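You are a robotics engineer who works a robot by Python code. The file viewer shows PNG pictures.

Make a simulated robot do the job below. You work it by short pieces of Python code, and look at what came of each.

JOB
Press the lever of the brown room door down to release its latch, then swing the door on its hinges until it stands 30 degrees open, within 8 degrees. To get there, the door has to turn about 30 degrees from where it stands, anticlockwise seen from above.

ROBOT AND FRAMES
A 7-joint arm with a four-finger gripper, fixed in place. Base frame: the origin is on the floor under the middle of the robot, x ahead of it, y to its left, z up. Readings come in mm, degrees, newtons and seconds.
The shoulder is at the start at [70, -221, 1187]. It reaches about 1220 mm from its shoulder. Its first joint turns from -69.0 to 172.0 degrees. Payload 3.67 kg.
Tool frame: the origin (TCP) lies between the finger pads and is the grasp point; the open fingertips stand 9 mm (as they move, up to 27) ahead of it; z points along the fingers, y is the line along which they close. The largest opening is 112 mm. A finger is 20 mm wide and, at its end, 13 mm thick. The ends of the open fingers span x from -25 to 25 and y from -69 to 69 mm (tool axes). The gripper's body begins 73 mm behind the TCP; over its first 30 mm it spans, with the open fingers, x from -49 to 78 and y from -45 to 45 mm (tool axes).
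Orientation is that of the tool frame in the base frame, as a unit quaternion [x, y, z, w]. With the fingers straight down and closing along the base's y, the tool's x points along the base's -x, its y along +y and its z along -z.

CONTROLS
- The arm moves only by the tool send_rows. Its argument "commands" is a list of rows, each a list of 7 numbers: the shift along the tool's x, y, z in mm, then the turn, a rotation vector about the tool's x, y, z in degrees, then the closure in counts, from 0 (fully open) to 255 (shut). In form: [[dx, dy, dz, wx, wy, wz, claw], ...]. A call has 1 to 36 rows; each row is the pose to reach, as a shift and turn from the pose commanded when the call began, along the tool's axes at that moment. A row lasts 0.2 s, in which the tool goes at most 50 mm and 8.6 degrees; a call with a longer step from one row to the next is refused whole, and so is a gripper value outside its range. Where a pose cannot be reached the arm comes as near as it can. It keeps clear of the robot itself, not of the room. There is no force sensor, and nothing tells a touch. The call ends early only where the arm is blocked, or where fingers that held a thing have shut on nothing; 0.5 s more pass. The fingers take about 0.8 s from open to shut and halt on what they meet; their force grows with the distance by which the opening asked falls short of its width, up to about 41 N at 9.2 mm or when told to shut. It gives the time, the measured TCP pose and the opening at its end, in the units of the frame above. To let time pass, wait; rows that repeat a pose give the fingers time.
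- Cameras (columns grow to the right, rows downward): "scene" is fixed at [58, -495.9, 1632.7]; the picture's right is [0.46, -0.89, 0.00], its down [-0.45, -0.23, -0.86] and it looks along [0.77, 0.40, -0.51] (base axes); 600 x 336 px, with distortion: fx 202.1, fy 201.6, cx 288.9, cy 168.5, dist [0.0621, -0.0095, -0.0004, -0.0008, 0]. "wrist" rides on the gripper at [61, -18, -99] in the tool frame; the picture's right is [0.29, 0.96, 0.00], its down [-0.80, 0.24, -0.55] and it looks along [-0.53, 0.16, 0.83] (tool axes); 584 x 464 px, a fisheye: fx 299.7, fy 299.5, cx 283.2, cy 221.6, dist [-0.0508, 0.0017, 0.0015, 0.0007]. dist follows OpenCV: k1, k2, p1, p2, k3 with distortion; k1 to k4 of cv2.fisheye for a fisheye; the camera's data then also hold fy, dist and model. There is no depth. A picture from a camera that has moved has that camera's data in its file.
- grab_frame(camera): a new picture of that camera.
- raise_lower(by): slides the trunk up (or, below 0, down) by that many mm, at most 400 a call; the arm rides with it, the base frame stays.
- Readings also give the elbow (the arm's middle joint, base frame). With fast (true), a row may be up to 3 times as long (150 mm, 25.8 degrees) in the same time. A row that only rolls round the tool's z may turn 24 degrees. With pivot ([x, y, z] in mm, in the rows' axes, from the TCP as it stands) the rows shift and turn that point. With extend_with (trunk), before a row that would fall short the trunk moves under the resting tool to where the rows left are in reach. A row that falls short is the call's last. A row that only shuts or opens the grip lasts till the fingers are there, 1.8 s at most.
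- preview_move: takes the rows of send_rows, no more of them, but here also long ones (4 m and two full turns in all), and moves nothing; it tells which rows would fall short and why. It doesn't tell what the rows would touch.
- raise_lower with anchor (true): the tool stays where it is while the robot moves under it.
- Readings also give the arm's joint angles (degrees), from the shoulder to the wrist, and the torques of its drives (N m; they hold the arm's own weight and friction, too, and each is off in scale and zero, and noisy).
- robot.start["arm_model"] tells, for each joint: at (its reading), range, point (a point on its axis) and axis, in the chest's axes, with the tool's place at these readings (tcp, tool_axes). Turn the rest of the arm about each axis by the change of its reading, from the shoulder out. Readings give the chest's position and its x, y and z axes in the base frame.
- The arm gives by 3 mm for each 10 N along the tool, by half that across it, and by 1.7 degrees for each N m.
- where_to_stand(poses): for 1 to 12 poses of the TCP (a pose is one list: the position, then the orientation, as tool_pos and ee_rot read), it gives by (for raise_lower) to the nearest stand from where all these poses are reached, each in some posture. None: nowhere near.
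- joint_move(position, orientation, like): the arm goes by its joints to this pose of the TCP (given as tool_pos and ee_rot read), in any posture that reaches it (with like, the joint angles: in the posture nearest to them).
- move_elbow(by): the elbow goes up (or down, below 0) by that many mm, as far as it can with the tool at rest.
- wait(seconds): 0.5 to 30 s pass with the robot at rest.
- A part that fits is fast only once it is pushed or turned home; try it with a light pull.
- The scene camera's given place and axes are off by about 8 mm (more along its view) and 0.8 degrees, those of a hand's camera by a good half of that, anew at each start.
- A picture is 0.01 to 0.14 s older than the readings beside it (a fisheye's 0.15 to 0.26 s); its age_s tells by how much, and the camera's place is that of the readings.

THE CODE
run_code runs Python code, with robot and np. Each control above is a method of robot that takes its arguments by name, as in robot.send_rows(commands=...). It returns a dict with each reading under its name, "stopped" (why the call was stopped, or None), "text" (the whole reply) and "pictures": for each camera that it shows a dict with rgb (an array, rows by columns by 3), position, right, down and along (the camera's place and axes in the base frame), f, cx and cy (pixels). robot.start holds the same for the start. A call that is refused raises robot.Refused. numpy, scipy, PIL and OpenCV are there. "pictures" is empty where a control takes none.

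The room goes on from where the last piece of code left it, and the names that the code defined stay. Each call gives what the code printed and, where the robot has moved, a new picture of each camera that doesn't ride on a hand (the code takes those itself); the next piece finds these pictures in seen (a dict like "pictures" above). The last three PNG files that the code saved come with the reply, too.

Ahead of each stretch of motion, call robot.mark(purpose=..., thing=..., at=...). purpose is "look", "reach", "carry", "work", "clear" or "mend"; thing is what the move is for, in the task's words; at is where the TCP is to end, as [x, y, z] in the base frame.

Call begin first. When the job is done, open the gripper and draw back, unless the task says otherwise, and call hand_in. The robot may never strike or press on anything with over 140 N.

Request:
begin()

```text
The code runs in /workdir/runs/start0.
t: 0.0
tool_pos: [777.6, -413.5, 1220.8]
ee_rot: [0.0, 1.0, -0.001, 0.0]
gripper_width: 112.0
joint angles: [152.2, 10.6, -9.5, 87.0, -5.3, -63.9, -11.0]
joint torques: [36.66, -17.93, 4.37, -12.82, 0.01, 0.0, 0.04]
elbow: [339.6, -325.8, 1621.1]
trunk travel left (down, up): [-635.0, 205.0]
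chest position: [0.1, 0.1, 1186.5]
chest axes: [[1.0, -0.0004, -0.0002], [0.0004, 1.0, 0.0004], [0.0002, -0.0004, 1.0]]
at 0 s; pictures: scene
```

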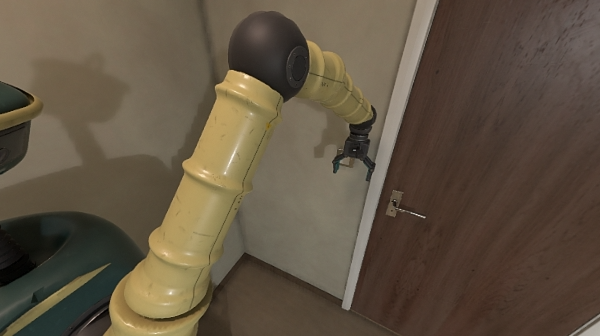

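```python
from PIL import Image
import cv2
s=robot.start
print({k:v for k,v in s.items() if k not in('pictures',)})
for k,p in s['pictures'].items():
    print(k,{a:b for a,b in p.items() if a!='rgb'})
sc=robot.grab_frame(camera='scene')
w=robot.grab_frame(camera='wrist')
print(w['text'])
p=sc['pictures']['scene']
Image.fromarray(p['rgb']).resize((1800,1008),Image.LANCZOS).save('scene0.png')
Image.fromarray(p['rgb'][150:260,340:460]).resize((1200,1100),Image.BICUBIC).save('scene0c.png')
pw=w['pictures']['wrist']
print({a:b for a,b in pw.items() if a!='rgb'})
Image.fromarray(pw['rgb']).resize((1168,928),Image.LANCZOS).save('wrist0.png')
```

```text
{'stopped': None, 'text': 't: 0.0\ntool_pos: [777.6, -413.5, 1220.8]\nee_rot: [0.0, 1.0, -0.001, 0.0]\ngripper_width: 112.0\njoint angles: [152.2, 10.6, -9.5, 87.0, -5.3, -63.9, -11.0]\njoint torques: [36.66, -17.93, 4.37, -12.82, 0.01, 0.0, 0.04]\nelbow: [339.6, -325.8, 1621.1]\ntrunk travel left (down, up): [-635.0, 205.0]\nchest position: [0.1, 0.1, 1186.5]\nchest axes: [[1.0, -0.0004, -0.0002], [0.0004, 1.0, 0.0004], [0.0002, -0.0004, 1.0]]', 't': 0.0, 'tool_pos': [777.6, -413.5, 1220.8], 'ee_rot': [0.0, 1.0, -0.001, 0.0], 'gripper_width': 112.0, 'joint angles': [152.2, 10.6, -9.5, 87.0, -5.3, -63.9, -11.0], 'joint torques': [36.66, -17.93, 4.37, -12.82, 0.01, 0.0, 0.04], 'elbow': [339.6, -325.8, 1621.1], 'trunk travel left (down, up)': [-635.0, 205.0], 'chest position': [0.1, 0.1, 1186.5], 'chest axes': [[1.0, -0.0004, -0.0002], [0.0004, 1.0, 0.0004], [0.0002, -0.0004, 1.0]], 'arm_model': {'at': [152.19, 10.58, -9.45, 86.95, -5.33, -63.89, -10.96], 'range': [[-66.0, 170.0], [-23.0, 147.0], [-147.0, 147.0], [2.0, 144.0], [-164.0, 164.0], [-115.0, 115.0], [-172.0, 172.0]], 'point': [[69.8, -135.7, 0.2], [69.8, -221.0, 0.2],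 [141.3, -249.6, 135.8], [339.6, -322.2, 434.6], [490.1, -354.9, 399.7], [777.9, -410.7, 256.2], [777.9, -410.7, 201.2]], 'axis': [[0.0, -1.0, 0.0004], [0.8846, -0.0002, -0.4664], [0.4585, -0.1832, 0.8696], [0.2297, 0.9697, 0.0832], [0.8817, -0.1711, -0.4398], [-0.1904, -0.9817, 0.0002], [0.0003, -0.0003, -1.0]], 'slides': [False, False, False, False, False, False, False], 'tcp': [777.9, -410.8, 34.7], 'tool_axes': [[-1.0, 0.0004, -0.0003], [0.0004, 1.0, -0.0003], [0.0003, -0.0003, -1.0]]}}
scene {'position': array([  58. , -495.9, 1632.7]), 'right': array([ 0.459 , -0.8884,  0.    ]), 'down': array([-0.4514, -0.2332, -0.8613]), 'along': array([ 0.7653,  0.3953, -0.508 ]), 'f': 202.1, 'cx': 288.9, 'cy': 168.5, 'fy': 201.6, 'dist': array([ 0.0621, -0.0095, -0.0004, -0.0008,  0.    ]), 'model': 'radial', 'age_s': 0.106}
wrist {'position': array([ 717.6, -429.7, 1321.1]), 'right': array([-2.885e-01,  9.575e-01,  8.000e-04]), 'down': array([0.797 , 0.2397, 0.5543]), 'along': array([ 0.5305,  0.1605, -0.8324]), 'f': 299.7, 'cx': 283.2, 'cy': 221.6, 'fy': 299.5, 'dist': array([-0.0508,  0.0017,  0.0015,  0.0007]), 'model': 'fisheye', 'age_s': 0.193}
taken
{'position': array([ 717.6, -429.7, 1321.1]), 'right': array([-2.885e-01,  9.575e-01,  8.000e-04]), 'down': array([0.797 , 0.2397, 0.5543]), 'along': array([ 0.5305,  0.1605, -0.8324]), 'f': 299.7, 'cx': 283.2, 'cy': 221.6, 'fy': 299.5, 'dist': array([-0.0508,  0.0017,  0.0015,  0.0007]), 'model': 'fisheye', 'age_s': 0.193}
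at 0 s; pictures: scene0.png, scene0c.png, wrist0.png
```

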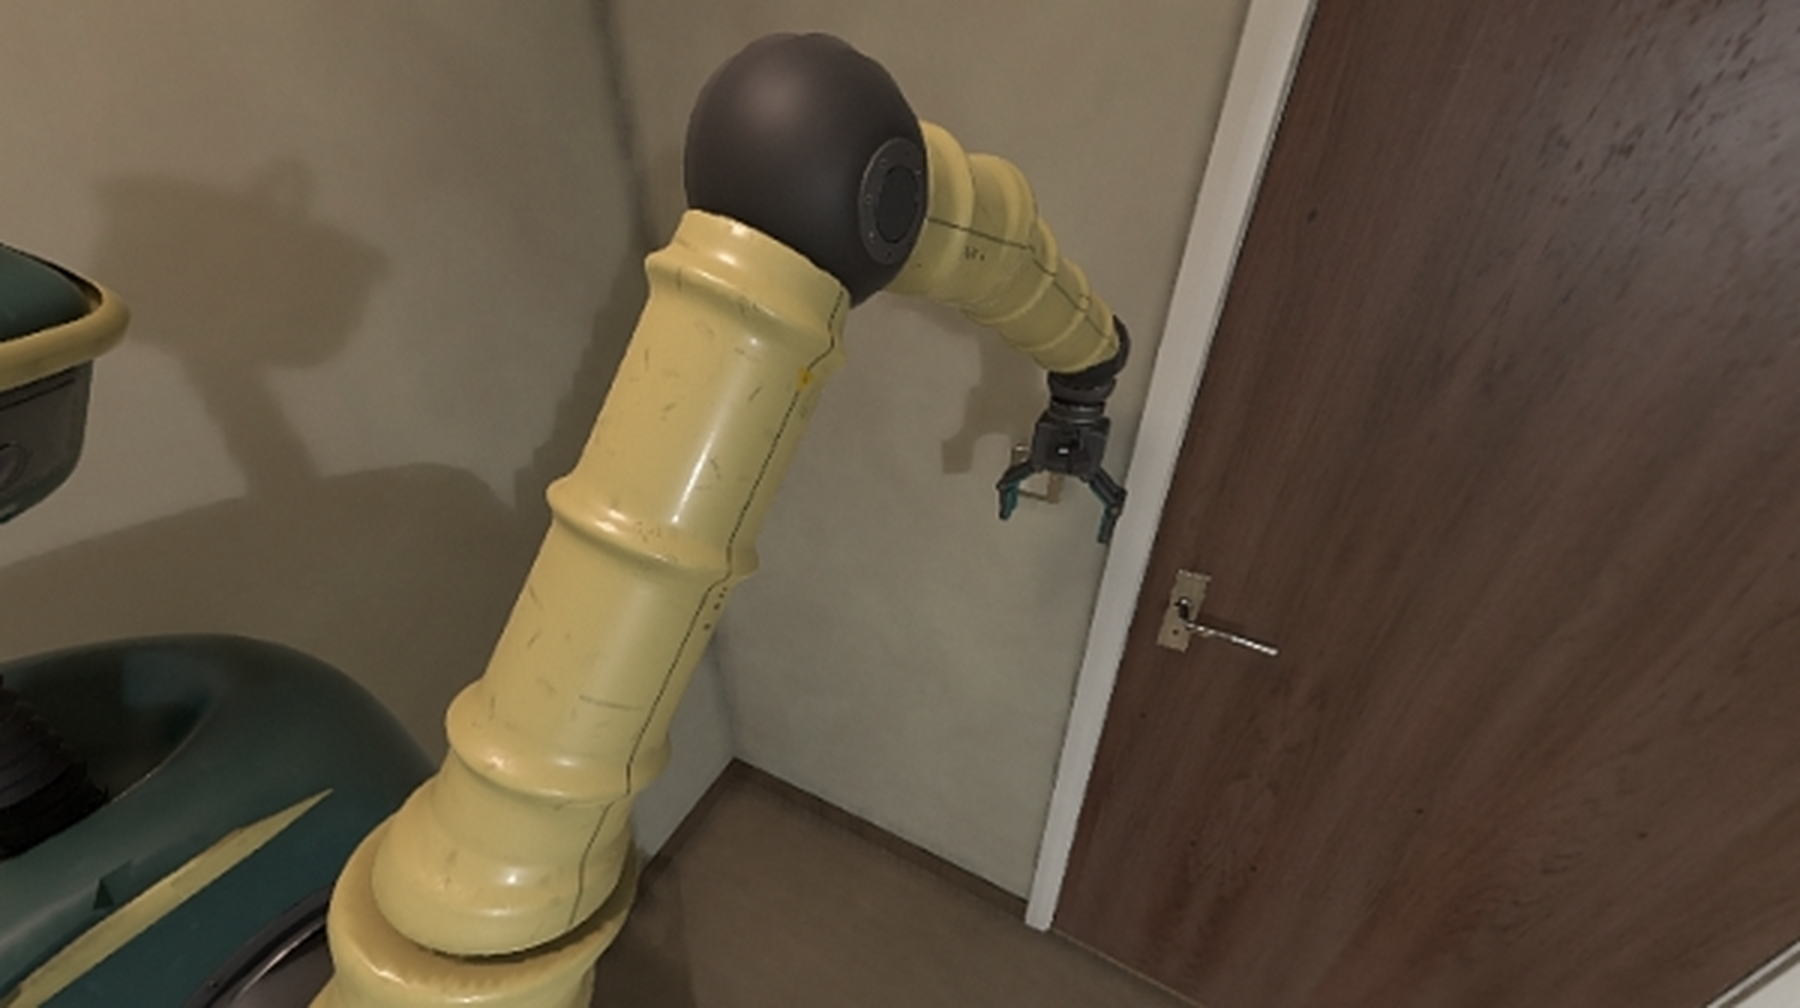

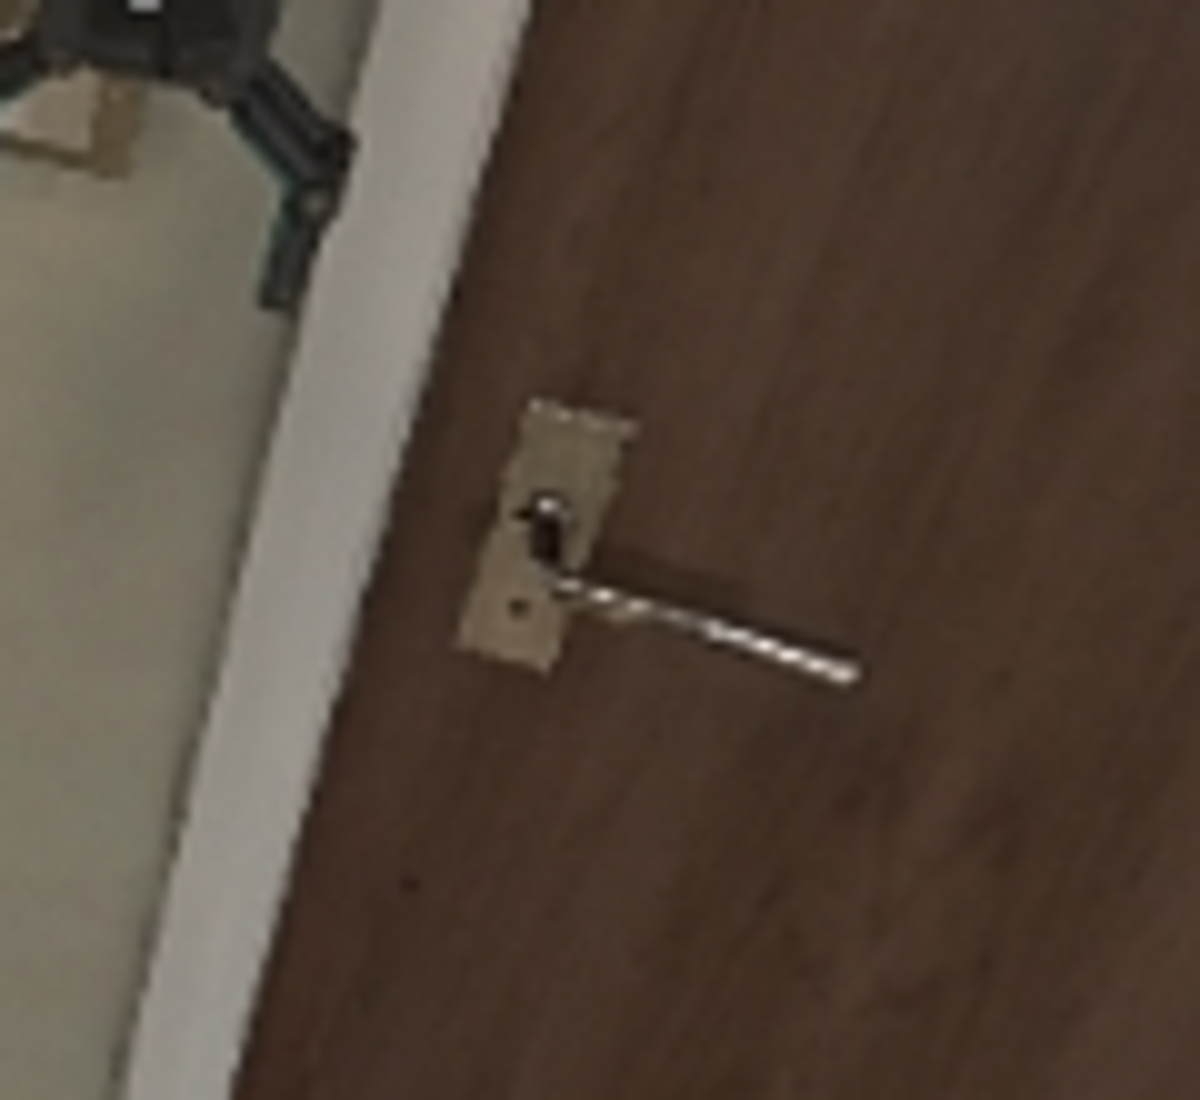

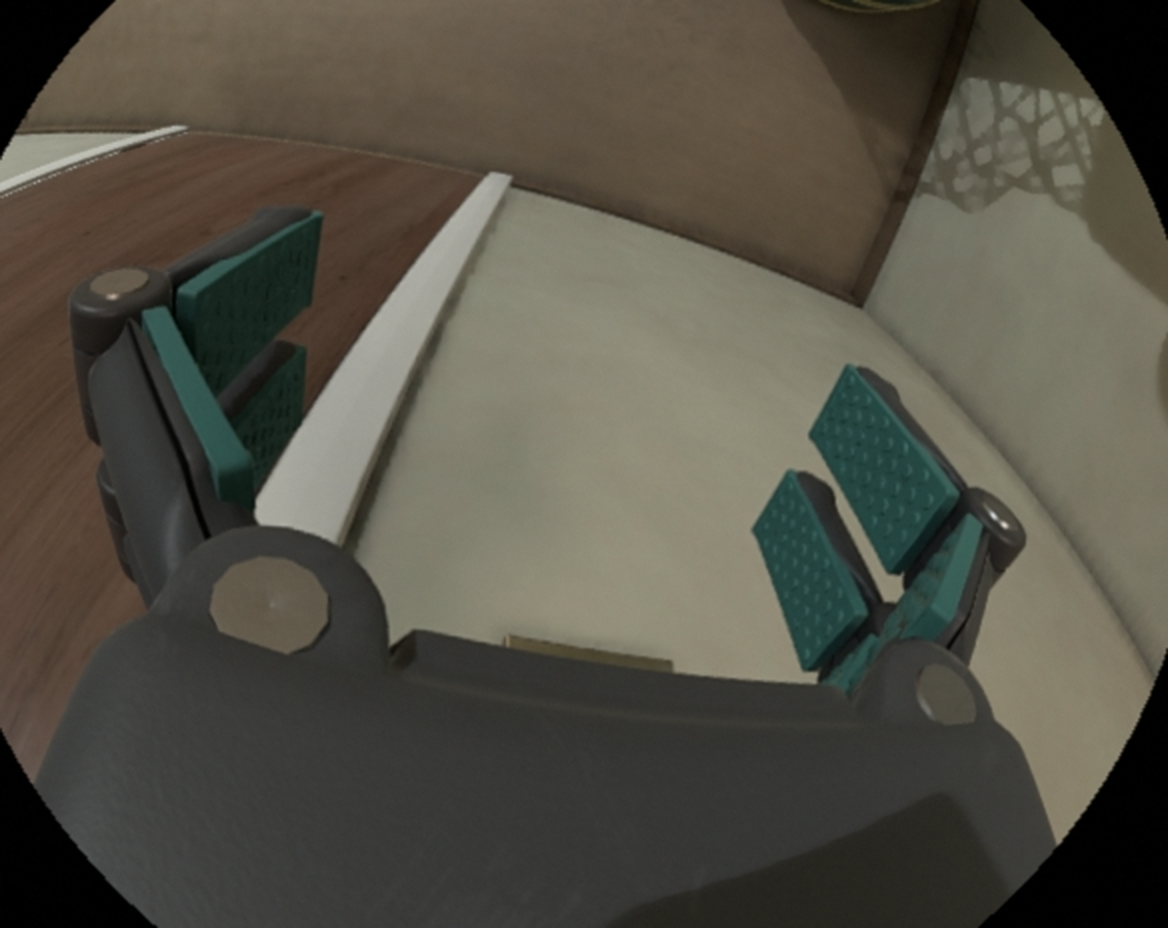

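```python
from scipy.spatial.transform import Rotation as R
def ray(p,u,v):
    K=np.array([[p['f'],0,p['cx']],[0,p['fy'],p['cy']],[0,0,1.]])
    pt=np.array([[[u,v]]],float)
    if p['model']=='fisheye':
        xd=np.array([(u-p['cx'])/p['f'],(v-p['cy'])/p['fy']]); td=np.linalg.norm(xd); t=td; k=p['dist']
        for i in range(30):
            t=td/(1+k[0]*t**2+k[1]*t**4+k[2]*t**6+k[3]*t**8)
        d=np.array([*(np.sin(t)*xd/td),np.cos(t)])
    else:
        x=cv2.undistortPointsIter(pt,K,np.array(p['dist']),None,None,(3,100,1e-9))[0,0]; d=np.array([x[0],x[1],1.])
    d=d[0]*p['right']+d[1]*p['down']+d[2]*p['along']
    return d/np.linalg.norm(d)
def proj(p,P):
    d=np.array(P,float)-p['position']; c=np.array([d@p['right'],d@p['down'],d@p['along']]); k=p['dist']
    if p['model']=='fisheye':
        r=np.hypot(c[0],c[1]); t=np.arctan2(r,c[2]); td=t*(1+k[0]*t**2+k[1]*t**4+k[2]*t**6+k[3]*t**8)
        x,y=c[:2]/r*td
    else:
        a,b=c[:2]/c[2]; r2=a*a+b*b; g=1+k[0]*r2+k[1]*r2*r2+k[4]*r2**3
        x=a*g+2*k[2]*a*b+k[3]*(r2+2*a*a); y=b*g+k[2]*(r2+2*b*b)+2*k[3]*a*b
    return np.array([p['cx']+p['f']*x,p['cy']+p['fy']*y])
def hit(p,u,v,n,d0):
    r=ray(p,u,v); n=np.array(n,float); t=(d0-n@p['position'])/(n@r); return p['position']+t*r
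np.set_printoptions(precision=1,suppress=True)
S0=p; W0=pw
def up(x,k): return (x+0.5)/k-0.5
for nm,(u,v) in dict(corner=(735,770),cornertop=(735,758),jambL=(1027,924),jambR=(1048,931),doorb=(1055,932),doorb2=(1200,1005)).items():
    print('S',nm,hit(S0,up(u,3),up(v,3),[0,0,1],0))
for nm,(u,v) in dict(corner=(853,295),jambL=(512,177),jambR=(490,172),doorb=(480,175),doorb2=(340,147),doorb3=(190,132),jamb2=(187,128),jamb2R=(172,126)).items():
    print('W',nm,hit(W0,up(u,2),up(v,2),[0,0,1],0))
def crop(p,x0,y0,x1,y1,k,name,gain=1.0):
    a=np.clip(p['rgb'][y0:y1,x0:x1].astype(float)*gain,0,255).astype(np.uint8)
    Image.fromarray(a).resize(((x1-x0)*k,(y1-y0)*k),Image.BICUBIC).save(name)
crop(W0,0,40,280,140,6,'a.png',1.3)
crop(S0,330,270,420,336,12,'b.png',1.8)
crop(S0,540,290,600,336,16,'c.png',1.8)
```

```text
S corner [936.  408.9   0. ]
S cornertop [969.1 435.1   0. ]
S jambL [ 929.3 -478.7    0. ]
S jambR [ 938.2 -526.4    0. ]
S doorb [ 944.  -541.5    0. ]
S doorb2 [ 952.8 -845.8    0. ]
W corner [920.1 385.9   0. ]
W jambL [ 925.2 -491.     0. ]
W jambR [ 926.1 -540.9    0. ]
W doorb [ 938.2 -560.6    0. ]
W doorb2 [ 936.8 -897.1    0. ]
W doorb3 [  940.7 -1335.      0. ]
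W jamb2 [  930.5 -1347.2     0. ]
W jamb2R [  927.3 -1400.5     0. ]
at 0 s; pictures: a.png, b.png, c.png
```

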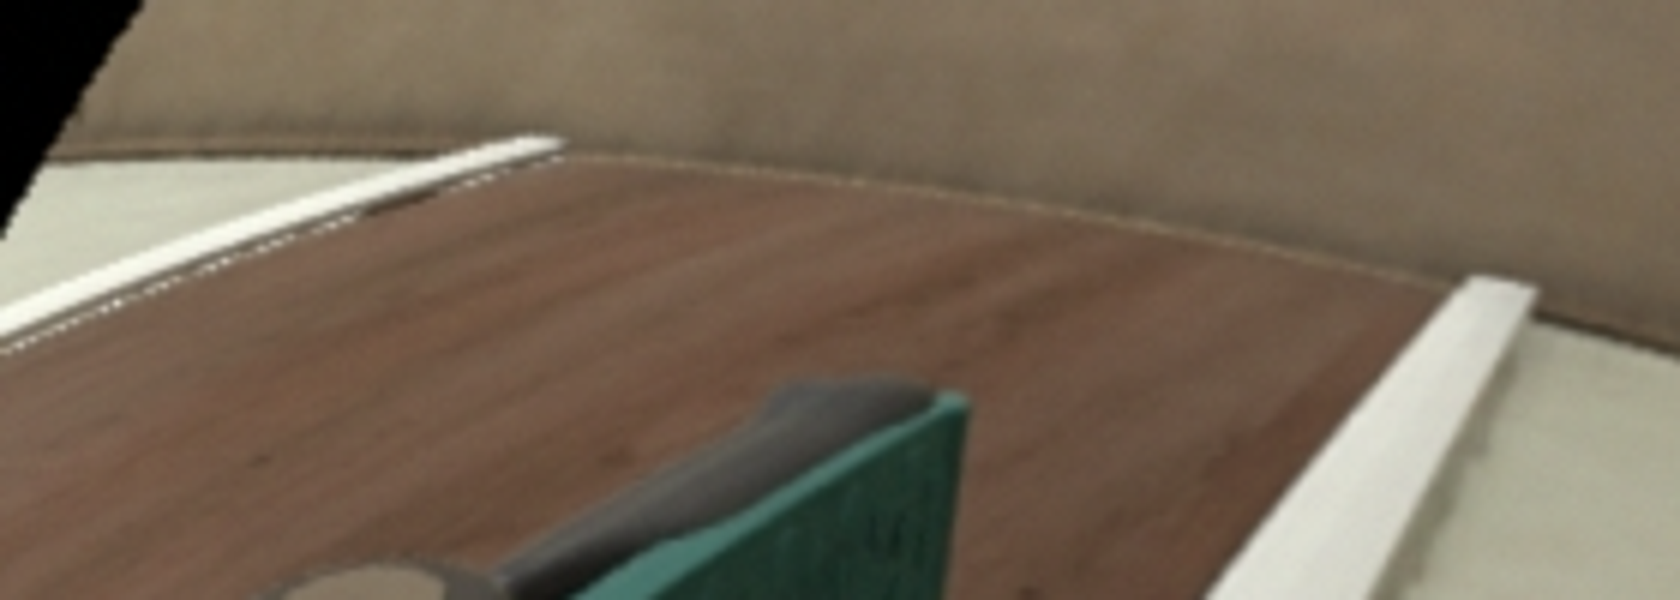

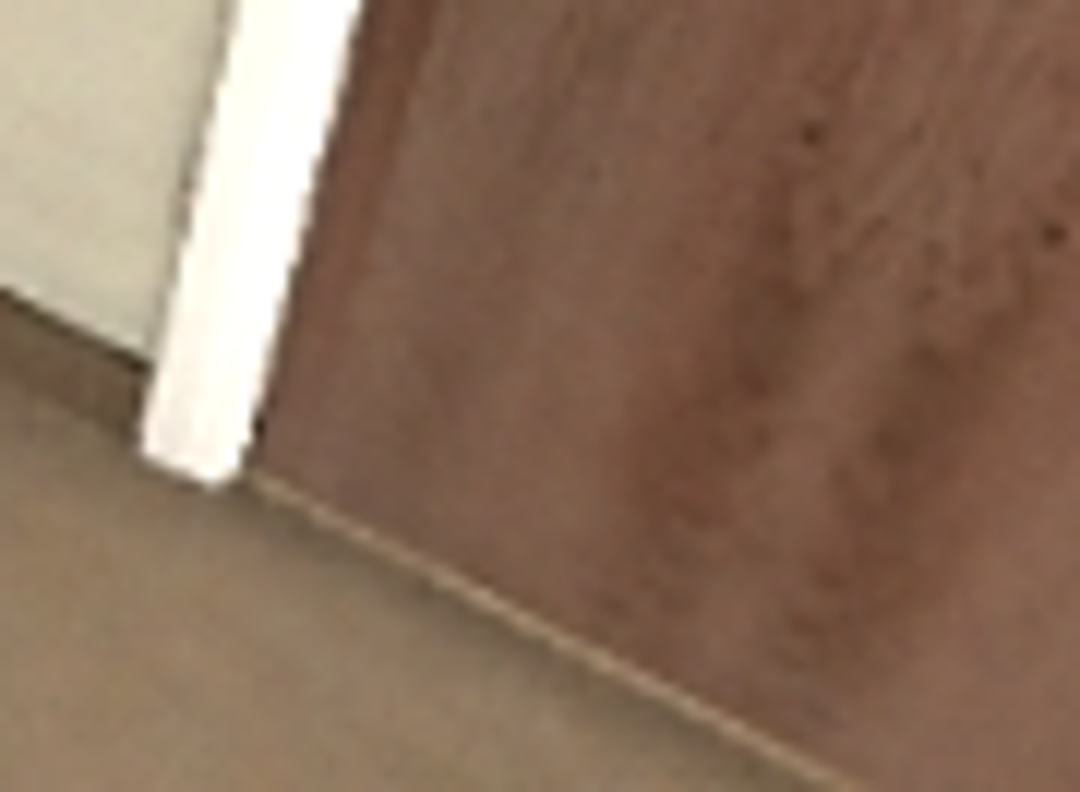

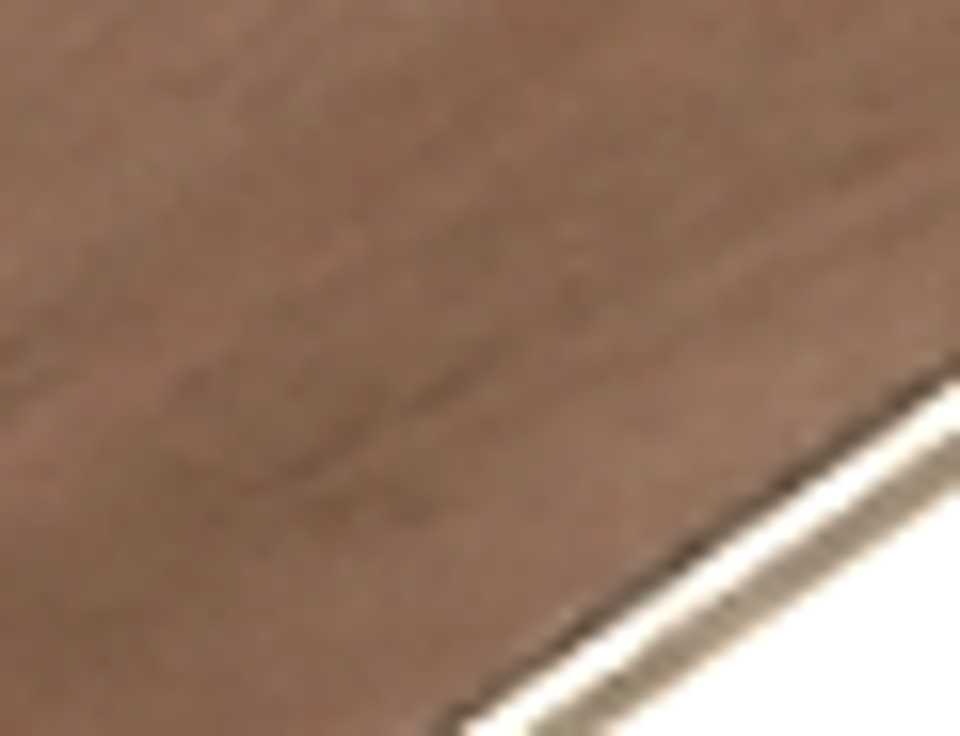

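```python
def c10(u,v): return 340+up(u,10),150+up(v,10)
for X in (930,940,950):
    print(X)
    for nm,(u,v) in dict(pTL=(530,402),pTR=(637,425),pBL=(458,645),pBR=(548,672),hub=(547,515),key=(520,607),dooredge=(410,450)).items():
        print(' ',nm,hit(S0,*c10(u,v),[1,0,0],X))
    for nm,(u,v) in dict(bend=(550,585),tip=(858,677)).items():
        print(' ',nm,hit(S0,*c10(u,v),[1,0,0],X-55))
    print('  hinge edge',hit(S0,540+up(700,16),290+up(545,16),[1,0,0],X),hit(S0,540+up(450,16),290+up(715,16),[1,0,0],X))
    print('  W hinge edge',[hit(W0,up(u,6),40+up(v,6),[1,0,0],X) for u,v in[(560,158),(400,203),(10,350)]])
    print('  W jamb edge',[hit(W0,up(u,2),up(v,2),[1,0,0],X-12) for u,v in[(490,172),(400,283),(258,500),(512,177),(340,535)]])
```

```text
930
  pTL [ 930.  -567.5 1084.5]
  pTR [ 930.  -608.8 1086.3]
  pBL [ 930.  -569.6  939.8]
  pBR [ 930.  -608.2  939.9]
  hub [ 930.  -587.6 1027.4]
  key [ 930.  -589.   972.4]
  dooredge [ 930.  -527.1 1042.7]
  bend [ 875.  -591.2 1030.1]
  tip [ 875.  -703.5 1028.2]
  hinge edge [  930.  -1284.    714.5] [  930.  -1283.5   628.1]
  W hinge edge [array([  930. , -1297.6,    71.6]), array([  930. , -1289.8,   295.6]), array([  930. , -1274.4,   691.5])]
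  W jamb edge [array([ 918. , -536.6,   51.3]), array([ 918. , -528.1,  810.4]), array([ 918. , -524.1, 1122.5]), array([ 918. , -488.9,   45.8]), array([ 918. , -478.2, 1129.7])]
940
  pTL [ 940.  -568.3 1078.2]
  pTR [ 940.  -610.1 1080.1]
  pBL [ 940.  -570.5  931.9]
  pBR [ 940.  -609.5  932. ]
  hub [ 940.  -588.7 1020.4]
  key [ 940.  -590.1  964.8]
  dooredge [ 940.  -527.4 1035.9]
  bend [ 885.  -592.4 1022.8]
  tip [ 885.  -706.  1020.8]
  hinge edge [  940.  -1293.1   703.9] [  940.  -1292.5   616.6]
  W hinge edge [array([  940. , -1338.4,    12.8]), array([  940. , -1330.3,   247.3]), array([  940. , -1314.1,   661.9])]
  W jamb edge [array([ 928. , -541.9,  -12.1]), array([ 928., -533.,  785.]), array([ 928. , -528.8, 1112.6]), array([ 928. , -491.9,  -17.9]), array([ 928. , -480.6, 1120.2])]
950
  pTL [ 950.  -569.1 1071.9]
  pTR [ 950.  -611.4 1073.8]
  pBL [ 950.  -571.3  923.9]
  pBR [ 950.  -610.8  924.1]
  hub [ 950.  -589.7 1013.5]
  key [ 950.  -591.2  957.2]
  dooredge [ 950.  -527.8 1029.1]
  bend [ 895.  -593.5 1015.4]
  tip [ 895.  -708.6 1013.4]
  hinge edge [  950.  -1302.1   693.4] [  950.  -1301.5   605.1]
  W hinge edge [array([  950. , -1379.3,   -46. ]), array([  950. , -1370.8,   199. ]), array([  950. , -1353.9,   632.2])]
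  W jamb edge [array([ 938. , -547.3,  -75.4]), array([ 938. , -538. ,  759.5]), array([ 938. , -533.5, 1102.7]), array([ 938. , -494.8,  -81.5]), array([ 938. , -483. , 1110.6])]
at 0 s; pictures: none, as the robot has not moved
```

```python
from scipy.spatial.transform import Slerp
from scipy.optimize import least_squares
cur=dict(p=np.array(s['tool_pos']),R=R.from_quat(s['ee_rot']))
RA=R.from_matrix(np.array([[0,1,0],[0,0,1],[1,0,0.]]).T)
RB=R.from_matrix(np.array([[0,-1,0],[0,0,-1],[1,0,0.]]).T)
def rows_for(poses,p0,R0):
    out=[]
    for P,Q,c in poses:
        out.append([*map(float,R0.inv().apply(np.array(P)-p0)),*map(float,(R0.inv()*Q).as_rotvec(degrees=True)),float(c)])
    return out
def ease(n,a=0.25):
    t=np.arange(1,n+1)/n; v=1/(1-a)
    return np.where(t<a,v*t*t/(2*a),np.where(t>1-a,1-v*(1-t)**2/(2*a),v*(t-a/2)))
def line(p0,R0,p1,R1,n,c0,c1):
    sl=Slerp([0,1],R.concatenate([R0,R1]))
    return [(p0+(np.array(p1)-p0)*e,sl(min(e,1)),round(c0+(c1-c0)*e)) for e in ease(n)]
for nm,Q in(('A',RA),('B',RB)):
    rows=rows_for(line(cur['p'],cur['R'],[760,-660,1023],Q,20,0,0),cur['p'],cur['R'])
    r=robot.preview_move(commands=rows); print(nm,r['text'])
am=s['arm_model']
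def fk(q,chest=np.array([0,0,1186.5])):
    T=np.eye(4); pts=[]
    for i in range(7):
        a=np.array(am['axis'][i]);a/=np.linalg.norm(a);pt=np.array(am['point'][i])
        pts.append(T[:3,:3]@pt+T[:3,3]+chest)
        M=np.eye(4);M[:3,:3]=R.from_rotvec(a*np.radians(q[i]-am['at'][i])).as_matrix();M[:3,3]=pt-M[:3,:3]@pt
        T=T@M
    return T[:3,:3]@np.array(am['tcp'])+T[:3,3]+chest,R.from_matrix(T[:3,:3]@np.array(am['tool_axes']).T),pts
def ik(P,Q,q0):
    lo,hi=np.array(am['range']).T
    f=lambda q:(lambda o:np.r_[o[0]-P,(o[1].inv()*Q).as_rotvec(degrees=True)*5,(q-q0)*0.02])(fk(q))
    return least_squares(f,np.clip(q0,lo+.01,hi-.01),bounds=(lo,hi)).x
def dpose(G,Q,hub,H,la,da,yaw=0):
    ax=R.from_euler('z',yaw,degrees=True).apply([1,0,0])
    L=R.from_rotvec(ax*la,degrees=True);D=R.from_euler('z',da,degrees=True)
    P=hub+L.apply(G-hub);P=H+D.apply(P-H);return P,D*L*Q
G=np.array([880,-660,1023.]);hub=np.array([935,-588,1023.]);H=np.array([930,-1295,0.])
for nm,Q in(('A',RA),('B',RB)):
    q=np.array(s['joint angles'])
    for P,QQ,c in line(cur['p'],cur['R'],[760,-660,1023],Q,20,0,0): q=ik(P,QQ,q)
    print(nm,'pre',q,fk(q)[2][3])
    for la,da in[(0,0),(20,0),(40,0),(40,5),(20,8),(0,10),(0,20),(0,30)]:
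        q=ik(*dpose(G,Q,hub,H,la,da),q);print(la,da,q,fk(q)[2][3])
    q=ik(*dpose(G-[100,0,0],Q,hub,H,0,30),q);print('back',q)
```

```text
A every row is in reach
B every row is in reach
A pre [ 161.9   76.8  -12.5  105.7  121.1  -35.8 -111.7] [ 138.4 -728.9 1281.7]
0 0 [131.3  60.5   8.2  91.2 125.  -42.3 -97.6] [ 289.6 -670.7 1332.2]
20 0 [126.4  63.2  14.2  90.6 124.  -41.6 -80.5] [ 286.1 -680.9 1302.5]
40 0 [121.5  64.8  19.8  90.9 124.3 -41.7 -63.8] [ 286.4 -686.1 1279.1]
40 5 [129.   73.1  15.6  95.4 111.  -37.5 -59.4] [ 216.7 -715.6 1260.7]
20 8 [143.5  77.6   4.6  96.8  99.6 -33.2 -71.8] [ 167.3 -728.2 1257.3]
0 10 [156.   73.2 -11.   98.1  96.1 -36.9 -84.4] [ 161.  -720.8 1303.4]
0 20 [163.9  63.  -36.   98.5  82.6 -58.3 -67. ] [ 158.3 -693.9 1387.3]
0 30 [164.8  60.7 -49.   92.3  71.1 -76.9 -57.9] [ 153.6 -687.8 1403. ]
back [167.3  60.1 -60.8  89.7  70.2 -87.2 -57.5]
B pre [124.1  19.4 -38.4 105.7 -34.4  87.3 -61.7] [ 485.7 -414.9 1434. ]
0 0 [119.4  17.9 -33.4  91.2 -30.6  75.9 -57.7] [ 510.6 -399.6 1400. ]
20 0 [120.   22.8 -27.7  90.7 -33.4  73.8 -43.8] [ 495.4 -437.8 1395.5]
40 0 [120.6  27.3 -21.7  90.9 -35.8  71.7 -30.2] [ 479.5 -471.5 1389.4]
40 5 [122.9  29.4 -25.9  95.5 -43.6  78.1 -28.9] [ 461.4 -490.4 1400.8]
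20 8 [123.1  26.7 -33.4  96.8 -45.7  84.5 -43. ] [ 468.2 -472.4 1409.9]
0 10 [122.7  23.3 -39.6  98.2 -45.6  90.  -57.9] [ 479.1 -448.3 1415.8]
0 20 [122.6  29.1 -47.8  98.5 -59.3 104.  -57.8] [ 454.7 -497.1 1404.2]
0 30 [122.3  37.4 -54.2  92.3 -73.2 115.  -58.6] [ 415.4 -560.  1380. ]
back [129.6  46.4 -58.8  89.7 -83.6 115.  -60.8]
at 0 s; pictures: scene
```

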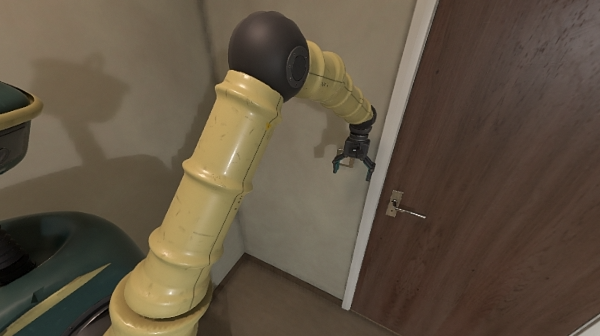

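```python
for nm,Q in(('A',RA),('B',RB)):
    poses=[(np.array([760,-660,1023.]),Q,0)]
    for la,da in[(0,0),(20,0),(40,0),(40,5),(20,8),(0,10),(0,15),(0,20),(0,25),(0,30)]:
        poses.append((*dpose(G,Q,hub,H,la,da),0))
    poses.append((*dpose(G-[50,0,0],Q,hub,H,0,30),0))
    poses.append((*dpose(G-[120,0,0],Q,hub,H,0,30),0))
    r=robot.preview_move(commands=rows_for(poses,cur['p'],cur['R'])); print(nm,{k:v for k,v in r.items()})
```

```text
A {'stopped': None, 'text': 'every row is in reach', 'every row is in reach': '', 'pictures': {}}
B {'stopped': None, 'text': 'every row is in reach', 'every row is in reach': '', 'pictures': {}}
at 0 s; pictures: scene
```

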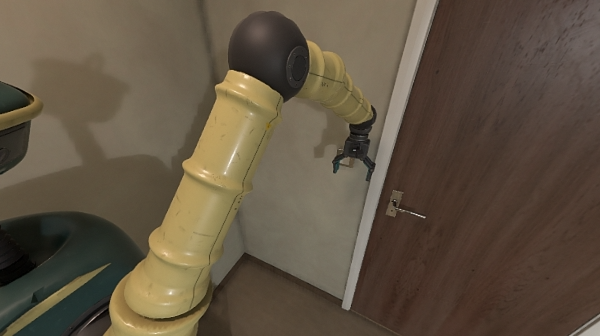

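```python
q0=np.array(s['joint angles']);q=q0.copy()
for P,QQ,c in line(cur['p'],cur['R'],[760,-660,1023],RB,20,0,0):
    q=ik(P,QQ,q); print(P,q,fk(q)[2][3])
q1=ik(np.array([760,-660,1023.]),RB,np.array([135,45,-25,105,-50,70,-70.]))
print(q1,fk(q1)[2][3])
for e in np.linspace(0,1,11):
    o=fk(q0+(q1-q0)*e);print(o[0],o[1].as_matrix()[:,2],o[2][3])
```

```text
[ 777.5 -415.1 1219.5] [152.3  10.6  -9.7  87.3  -5.8 -63.1 -11.4] [ 338.7 -322.8 1621.5]
[ 777.1 -420.1 1215.5] [152.7  10.5 -10.   88.5  -6.9 -60.6 -12.4] [ 335.6 -322.  1623.6]
[ 776.5 -428.3 1208.9] [153.4  10.3 -10.5  90.6  -8.7 -56.4 -13.9] [ 330.7 -320.7 1626.9]
[ 775.7 -439.8 1199.7] [154.2  10.1 -11.2  93.4 -11.3 -50.4 -15.7] [ 324.4 -319.  1630.9]
[ 774.7 -454.6 1187.8] [155.    9.7 -12.5  97.1 -14.7 -42.2 -17.8] [ 317.9 -316.4 1635.1]
[ 773.5 -471.  1174.6] [155.6   9.2 -14.2 101.1 -18.4 -32.7 -19.8] [ 313.7 -312.4 1638.3]
[ 772.3 -487.4 1161.5] [155.6   8.3 -16.5 104.9 -21.9 -22.5 -21.4] [ 313.9 -305.9 1639.4]
[ 771.1 -503.9 1148.3] [154.8   6.9 -19.4 108.4 -24.9 -11.7 -23.1] [ 320.3 -295.7 1637.7]
[ 770.  -520.3 1135.1] [153.    5.2 -22.9 111.4 -26.9  -0.1 -25. ] [ 334.1 -282.2 1631.8]
[ 768.8 -536.8 1121.9] [150.3   3.6 -26.6 113.9 -27.5  12.  -28. ] [ 354.5 -269.5 1620.7]
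[ 767.6 -553.2 1108.7] [147.1   2.8 -30.1 115.7 -27.   24.  -32.1] [ 378.2 -264.7 1604.7]
[ 766.5 -569.6 1095.5] [143.7   3.5 -32.7 116.7 -26.3  35.7 -37. ] [ 401.5 -271.9 1585.6]
[ 765.3 -586.  1082.3] [140.3   5.3 -34.7 116.8 -26.2  46.6 -42.1] [ 422.6 -289.9 1564.2]
[ 764.1 -602.5 1069.2] [136.9   8.1 -36.  116.  -27.   57.  -47.1] [ 441.1 -315.1 1540.3]
[ 762.9 -618.9 1056. ] [133.5  11.3 -37.  114.2 -28.6  66.6 -51.8] [ 456.9 -343.9 1513.4]
[ 761.9 -633.7 1044.1] [130.2  14.2 -37.7 111.8 -30.5  74.6 -55.6] [ 469.1 -370.4 1486.7]
[ 761.1 -645.2 1034.9] [127.6  16.5 -38.1 109.4 -32.2  80.4 -58.4] [ 477.1 -390.5 1464.3]
[ 760.5 -653.4 1028.3] [125.7  18.1 -38.3 107.5 -33.4  84.3 -60.2] [ 482.1 -404.3 1447.7]
[ 760.1 -658.4 1024.3] [124.5  19.1 -38.4 106.2 -34.1  86.6 -61.3] [ 484.8 -412.3 1437.4]
[ 760. -660. 1023.] [124.1  19.4 -38.4 105.7 -34.4  87.3 -61.7] [ 485.7 -414.9 1434. ]
[137.6  38.2 -26.1 105.7 -47.6  71.5 -79.9] [ 362.9 -555.3 1458.8]
[ 777.4 -411.2 1220.8] [-0.  0. -1.] [ 339.5 -322.4 1621.1]
[ 803.1 -464.9 1181.5] [ 0.2 -0.1 -1. ] [ 347.5 -347.9 1609.2]
[ 823.8 -514.7 1147.4] [ 0.3 -0.1 -0.9] [ 354.5 -373.1 1596.1]
[ 839.1 -558.7 1118.2] [ 0.4 -0.2 -0.9] [ 360.2 -397.8 1581.8]
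[ 848.6 -595.6 1093.6] [ 0.6 -0.2 -0.8] [ 364.8 -422.1 1566.5]
[ 852.  -624.5 1073.1] [ 0.7 -0.2 -0.7] [ 368.  -446.  1550.3]
[ 848.8 -645.1 1056.2] [ 0.8 -0.2 -0.6] [ 369.8 -469.2 1533.3]
[ 838.4 -657.9 1042.9] [ 0.9 -0.2 -0.4] [ 370.3 -491.8 1515.5]
[ 820.4 -663.6 1032.9] [ 0.9 -0.1 -0.3] [ 369.3 -513.7 1497.1]
[ 794.3 -663.8 1026.3] [ 1.  -0.1 -0.2] [ 366.9 -534.9 1478.2]
[ 760. -660. 1023.] [ 1.  0. -0.] [ 362.9 -555.3 1458.8]
at 0 s; pictures: none, as the robot has not moved
```

```python
log=[]
def go(poses,**kw):
    rows=rows_for(poses,cur['p'],cur['R'])
    r=robot.send_rows(commands=rows,**kw)
    cur['p']=np.array(poses[-1][0],float);cur['R']=poses[-1][1]
    print(r['text']);print('stopped',r['stopped'])
    print('err',np.array(r['tool_pos'])-cur['p'],(R.from_quat(r['ee_rot'])*cur['R'].inv()).as_rotvec(degrees=True))
    log.append(r);return r
def wrist(name):
    p=robot.grab_frame(camera='wrist')['pictures']['wrist']
    Image.fromarray(p['rgb']).resize((1168,928),Image.LANCZOS).save(name);return p
robot.mark(purpose='reach',thing='lever of the brown room door',at=[770,-660,1023])
r=go(line(cur['p'],cur['R'],[770,-660,1023],RB,20,0,80))
W1=wrist('w1.png')
```

```text
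t: 5.1
tool_pos: [771.9, -657.3, 1022.5]
ee_rot: [-0.499, 0.501, -0.499, 0.502]
gripper_width: 76.0
joint angles: [121.4, 15.9, -40.2, 105.0, -31.0, 88.5, -57.8]
joint torques: [39.46, -20.71, -4.13, -6.47, 0.86, 2.19, 0.03]
elbow: [506.4, -384.3, 1419.8]
joints allow a turn about the tool's z of: [290.0, -230.0]
trunk travel left (down, up): [-635.0, 205.0]
chest position: [0.2, -0.1, 1186.6]
chest axes: [[1.0, 0.0, -0.0003], [0.0, 1.0, 0.0006], [0.0003, -0.0006, 1.0]]
stopped None
err [ 1.9  2.7 -0.5] [ 0.3 -0.1  0.1]
at 5 s; pictures: scene, w1.png
```

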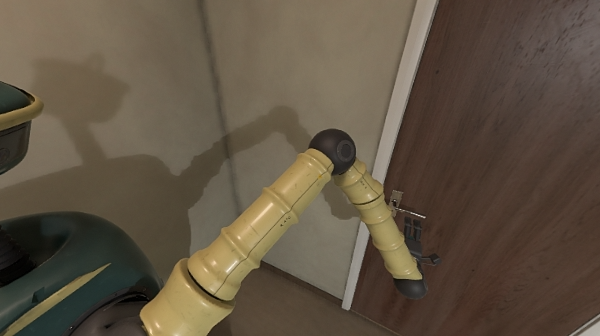

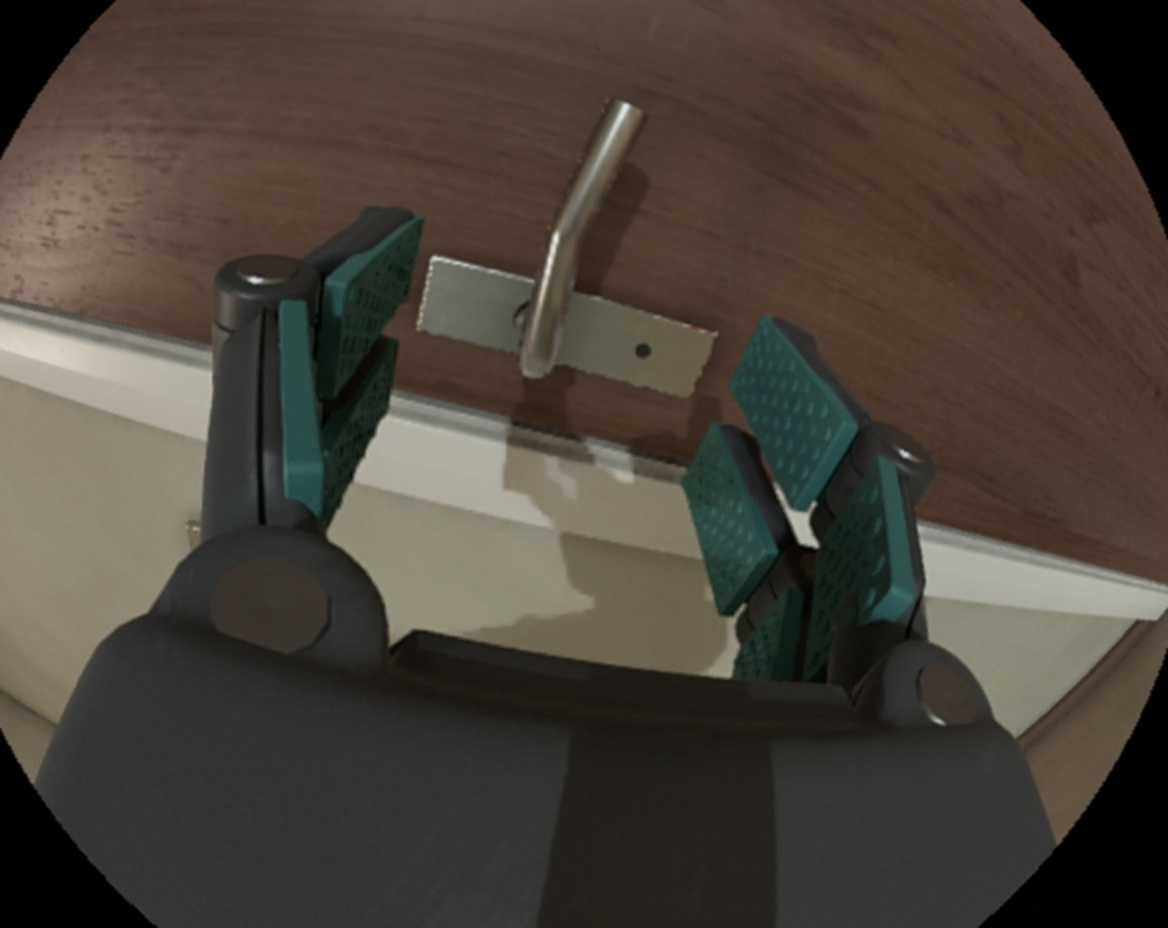

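```python
print({a:b for a,b in W1.items() if a!='rgb'})
crop(W1,195,35,375,215,6,'a.png',1.3)
def avg(cam,n=8):
    ps=[robot.grab_frame(camera=cam)['pictures'][cam] for i in range(n)]
    p=dict(ps[-1]);p['rgb']=np.mean([x['rgb'] for x in ps],0).round().astype(np.uint8);return p
S1=avg('scene',3)
crop(S1,375,180,445,240,16,'b.png',1.8)
def tri(obs):
    A=np.zeros((3,3));b=np.zeros(3)
    for p,u,v in obs:
        d=ray(p,u,v);M=(np.eye(3)-np.outer(d,d))*(1 if p['model']=='fisheye' else 0.05);A+=M;b+=M@p['position']
    P=np.linalg.solve(A,b);return P,[proj(p,P)-[u,v] for p,u,v in obs]
w2=lambda u,v:(up(u,2),up(v,2))
for nm,a,b in[('pTL',(530,402),(417,328)),('pTR',(637,425),(433,256)),('pBL',(458,645),(690,398)),('pBR',(548,672),(717,333)),('key',(520,607),(643,350)),('tip',(858,677),(628,108)),('bend',(550,585),(537,360))]:
    print(nm,tri([(S0,*c10(*a)),(W1,*w2(*b))]), [hit(W1,*w2(*b),[1,0,0],X) for X in ((925,935) if nm[0] in 'pk' else (870,880,890))])
```

```text
{'position': array([ 672.6, -718.2, 1042.1]), 'right': array([ 0. , -0.3, -1. ]), 'down': array([-0.6,  0.8, -0.2]), 'along': array([ 0.8,  0.5, -0.2]), 'f': 299.7, 'cx': 283.2, 'cy': 221.6, 'fy': 299.5, 'dist': array([-0.1,  0. ,  0. ,  0. ]), 'model': 'fisheye', 'age_s': 0.212}
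pTL (array([ 954.8, -584.6, 1083.4]), [array([ 4.6, -1.7]), array([0.3, 0.9])]) [array([ 925. , -599.5, 1079.5]), array([ 935. , -594.8, 1081. ])]
pTR (array([ 952.9, -625.9, 1082.8]), [array([ 4.3, -1.1]), array([0.2, 0.8])]) [array([ 925. , -635.7, 1079.1]), array([ 935. , -632.5, 1080.5])]
pBL (array([ 967.3, -580.1,  927.2]), [array([ 2.4, -2.1]), array([0.4, 0.6])]) [array([ 925. , -600.4,  944.3]), array([ 935. , -595.8,  940.4])]
pBR (array([ 967.3, -622.5,  928.1]), [array([ 3.1, -2.1]), array([0.4, 0.7])]) [array([ 925. , -636.8,  945.1]), array([ 935. , -633.5,  941.2])]
key (array([ 961.4, -602.5,  965.2]), [array([ 3.2, -2. ]), array([0.4, 0.8])]) [array([ 925. , -617.7,  975.5]), array([ 935. , -613.7,  972.8])]
tip (array([ 892.5, -720.7, 1020.3]), [array([4.1, 0.1]), array([0.1, 0.9])]) [array([ 870. , -721. , 1022.7]), array([ 880. , -721.2, 1021.7]), array([ 890. , -721.3, 1020.7])]
bend (array([ 907.2, -606.2, 1022.1]), [array([ 3.8, -1.9]), array([0.4, 0.9])]) [array([ 870. , -624.5, 1025.7]), array([ 880. , -619.8, 1024.9]), array([ 890. , -615.1, 1024.1])]
at 5 s; pictures: a.png, b.png
```

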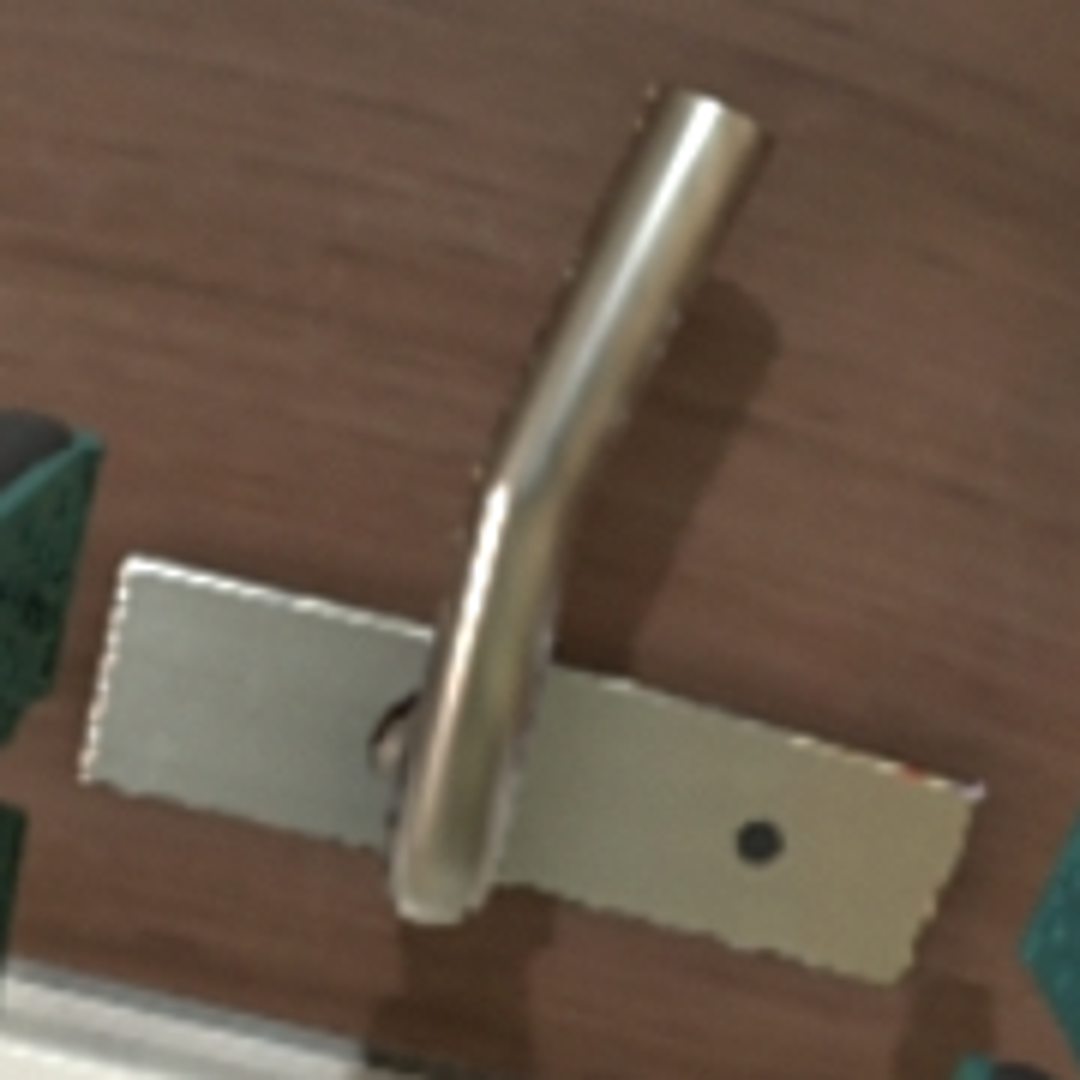

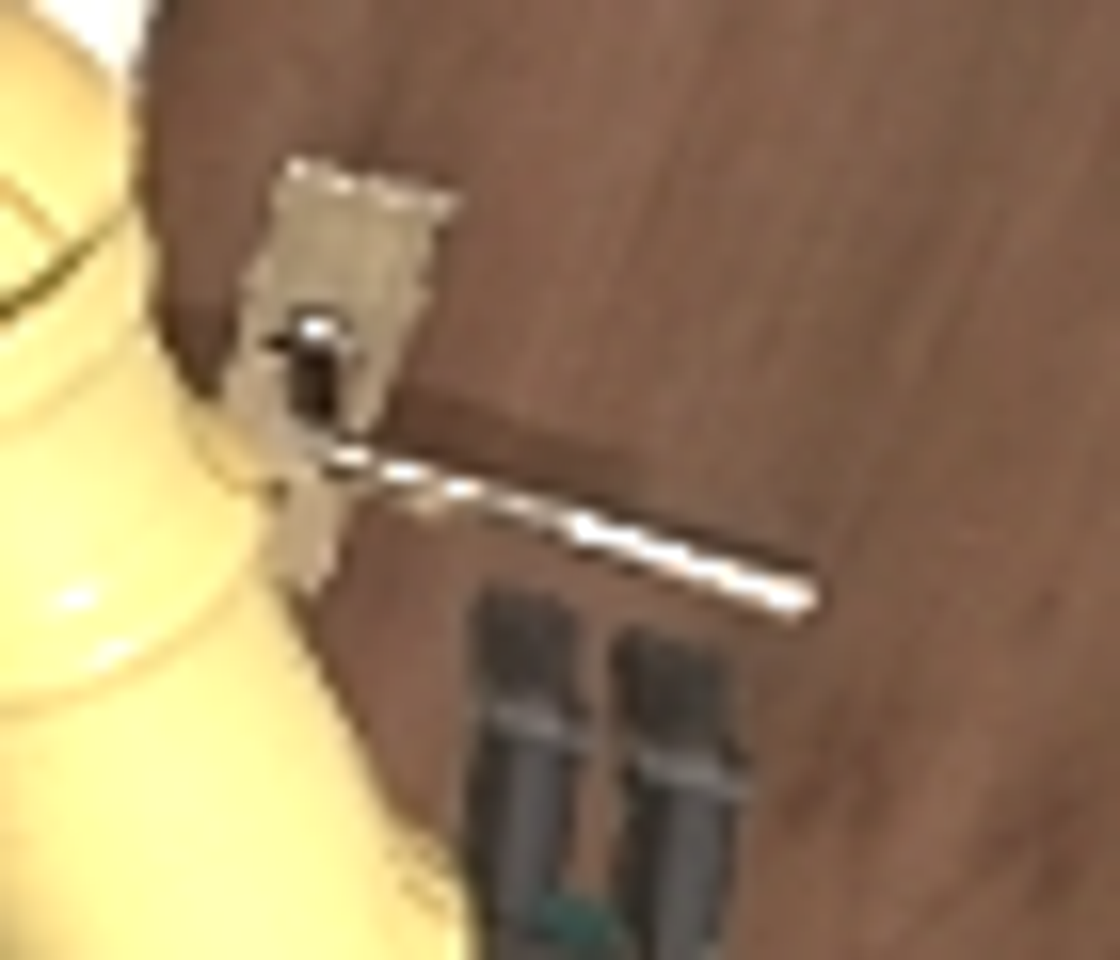

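```python
crop(W1,440,240,584,380,7,'a.png',1.2)
crop(W1,0,130,360,300,4,'b.png',1.2)
crop(S0,325,125,385,190,16,'c.png',1.8)
print(hit(W1,*w2(560,531),[1,0,0],935),hit(W1,*w2(560,531),[1,0,0],945))
for P in ([777.6-25,-413.5-62,1220.8-9],[777.6-25,-413.5+62,1220.8-9]): print((proj(S0,P)-[325,125]+.5)*16)
for P in ([771.9+20,-657.3+15,1022.5+44],[771.9+20,-657.3-15,1022.5+44]): print((proj(S0,P)-[375,180]+.5)*16)
```

```text
[ 935.  -490.9  978.9] [ 945.  -482.3  976.5]
[732.3 894.8]
[200.4 765.6]
[580.1 617.5]
[729.  661.6]
at 5 s; pictures: a.png, b.png, c.png
```

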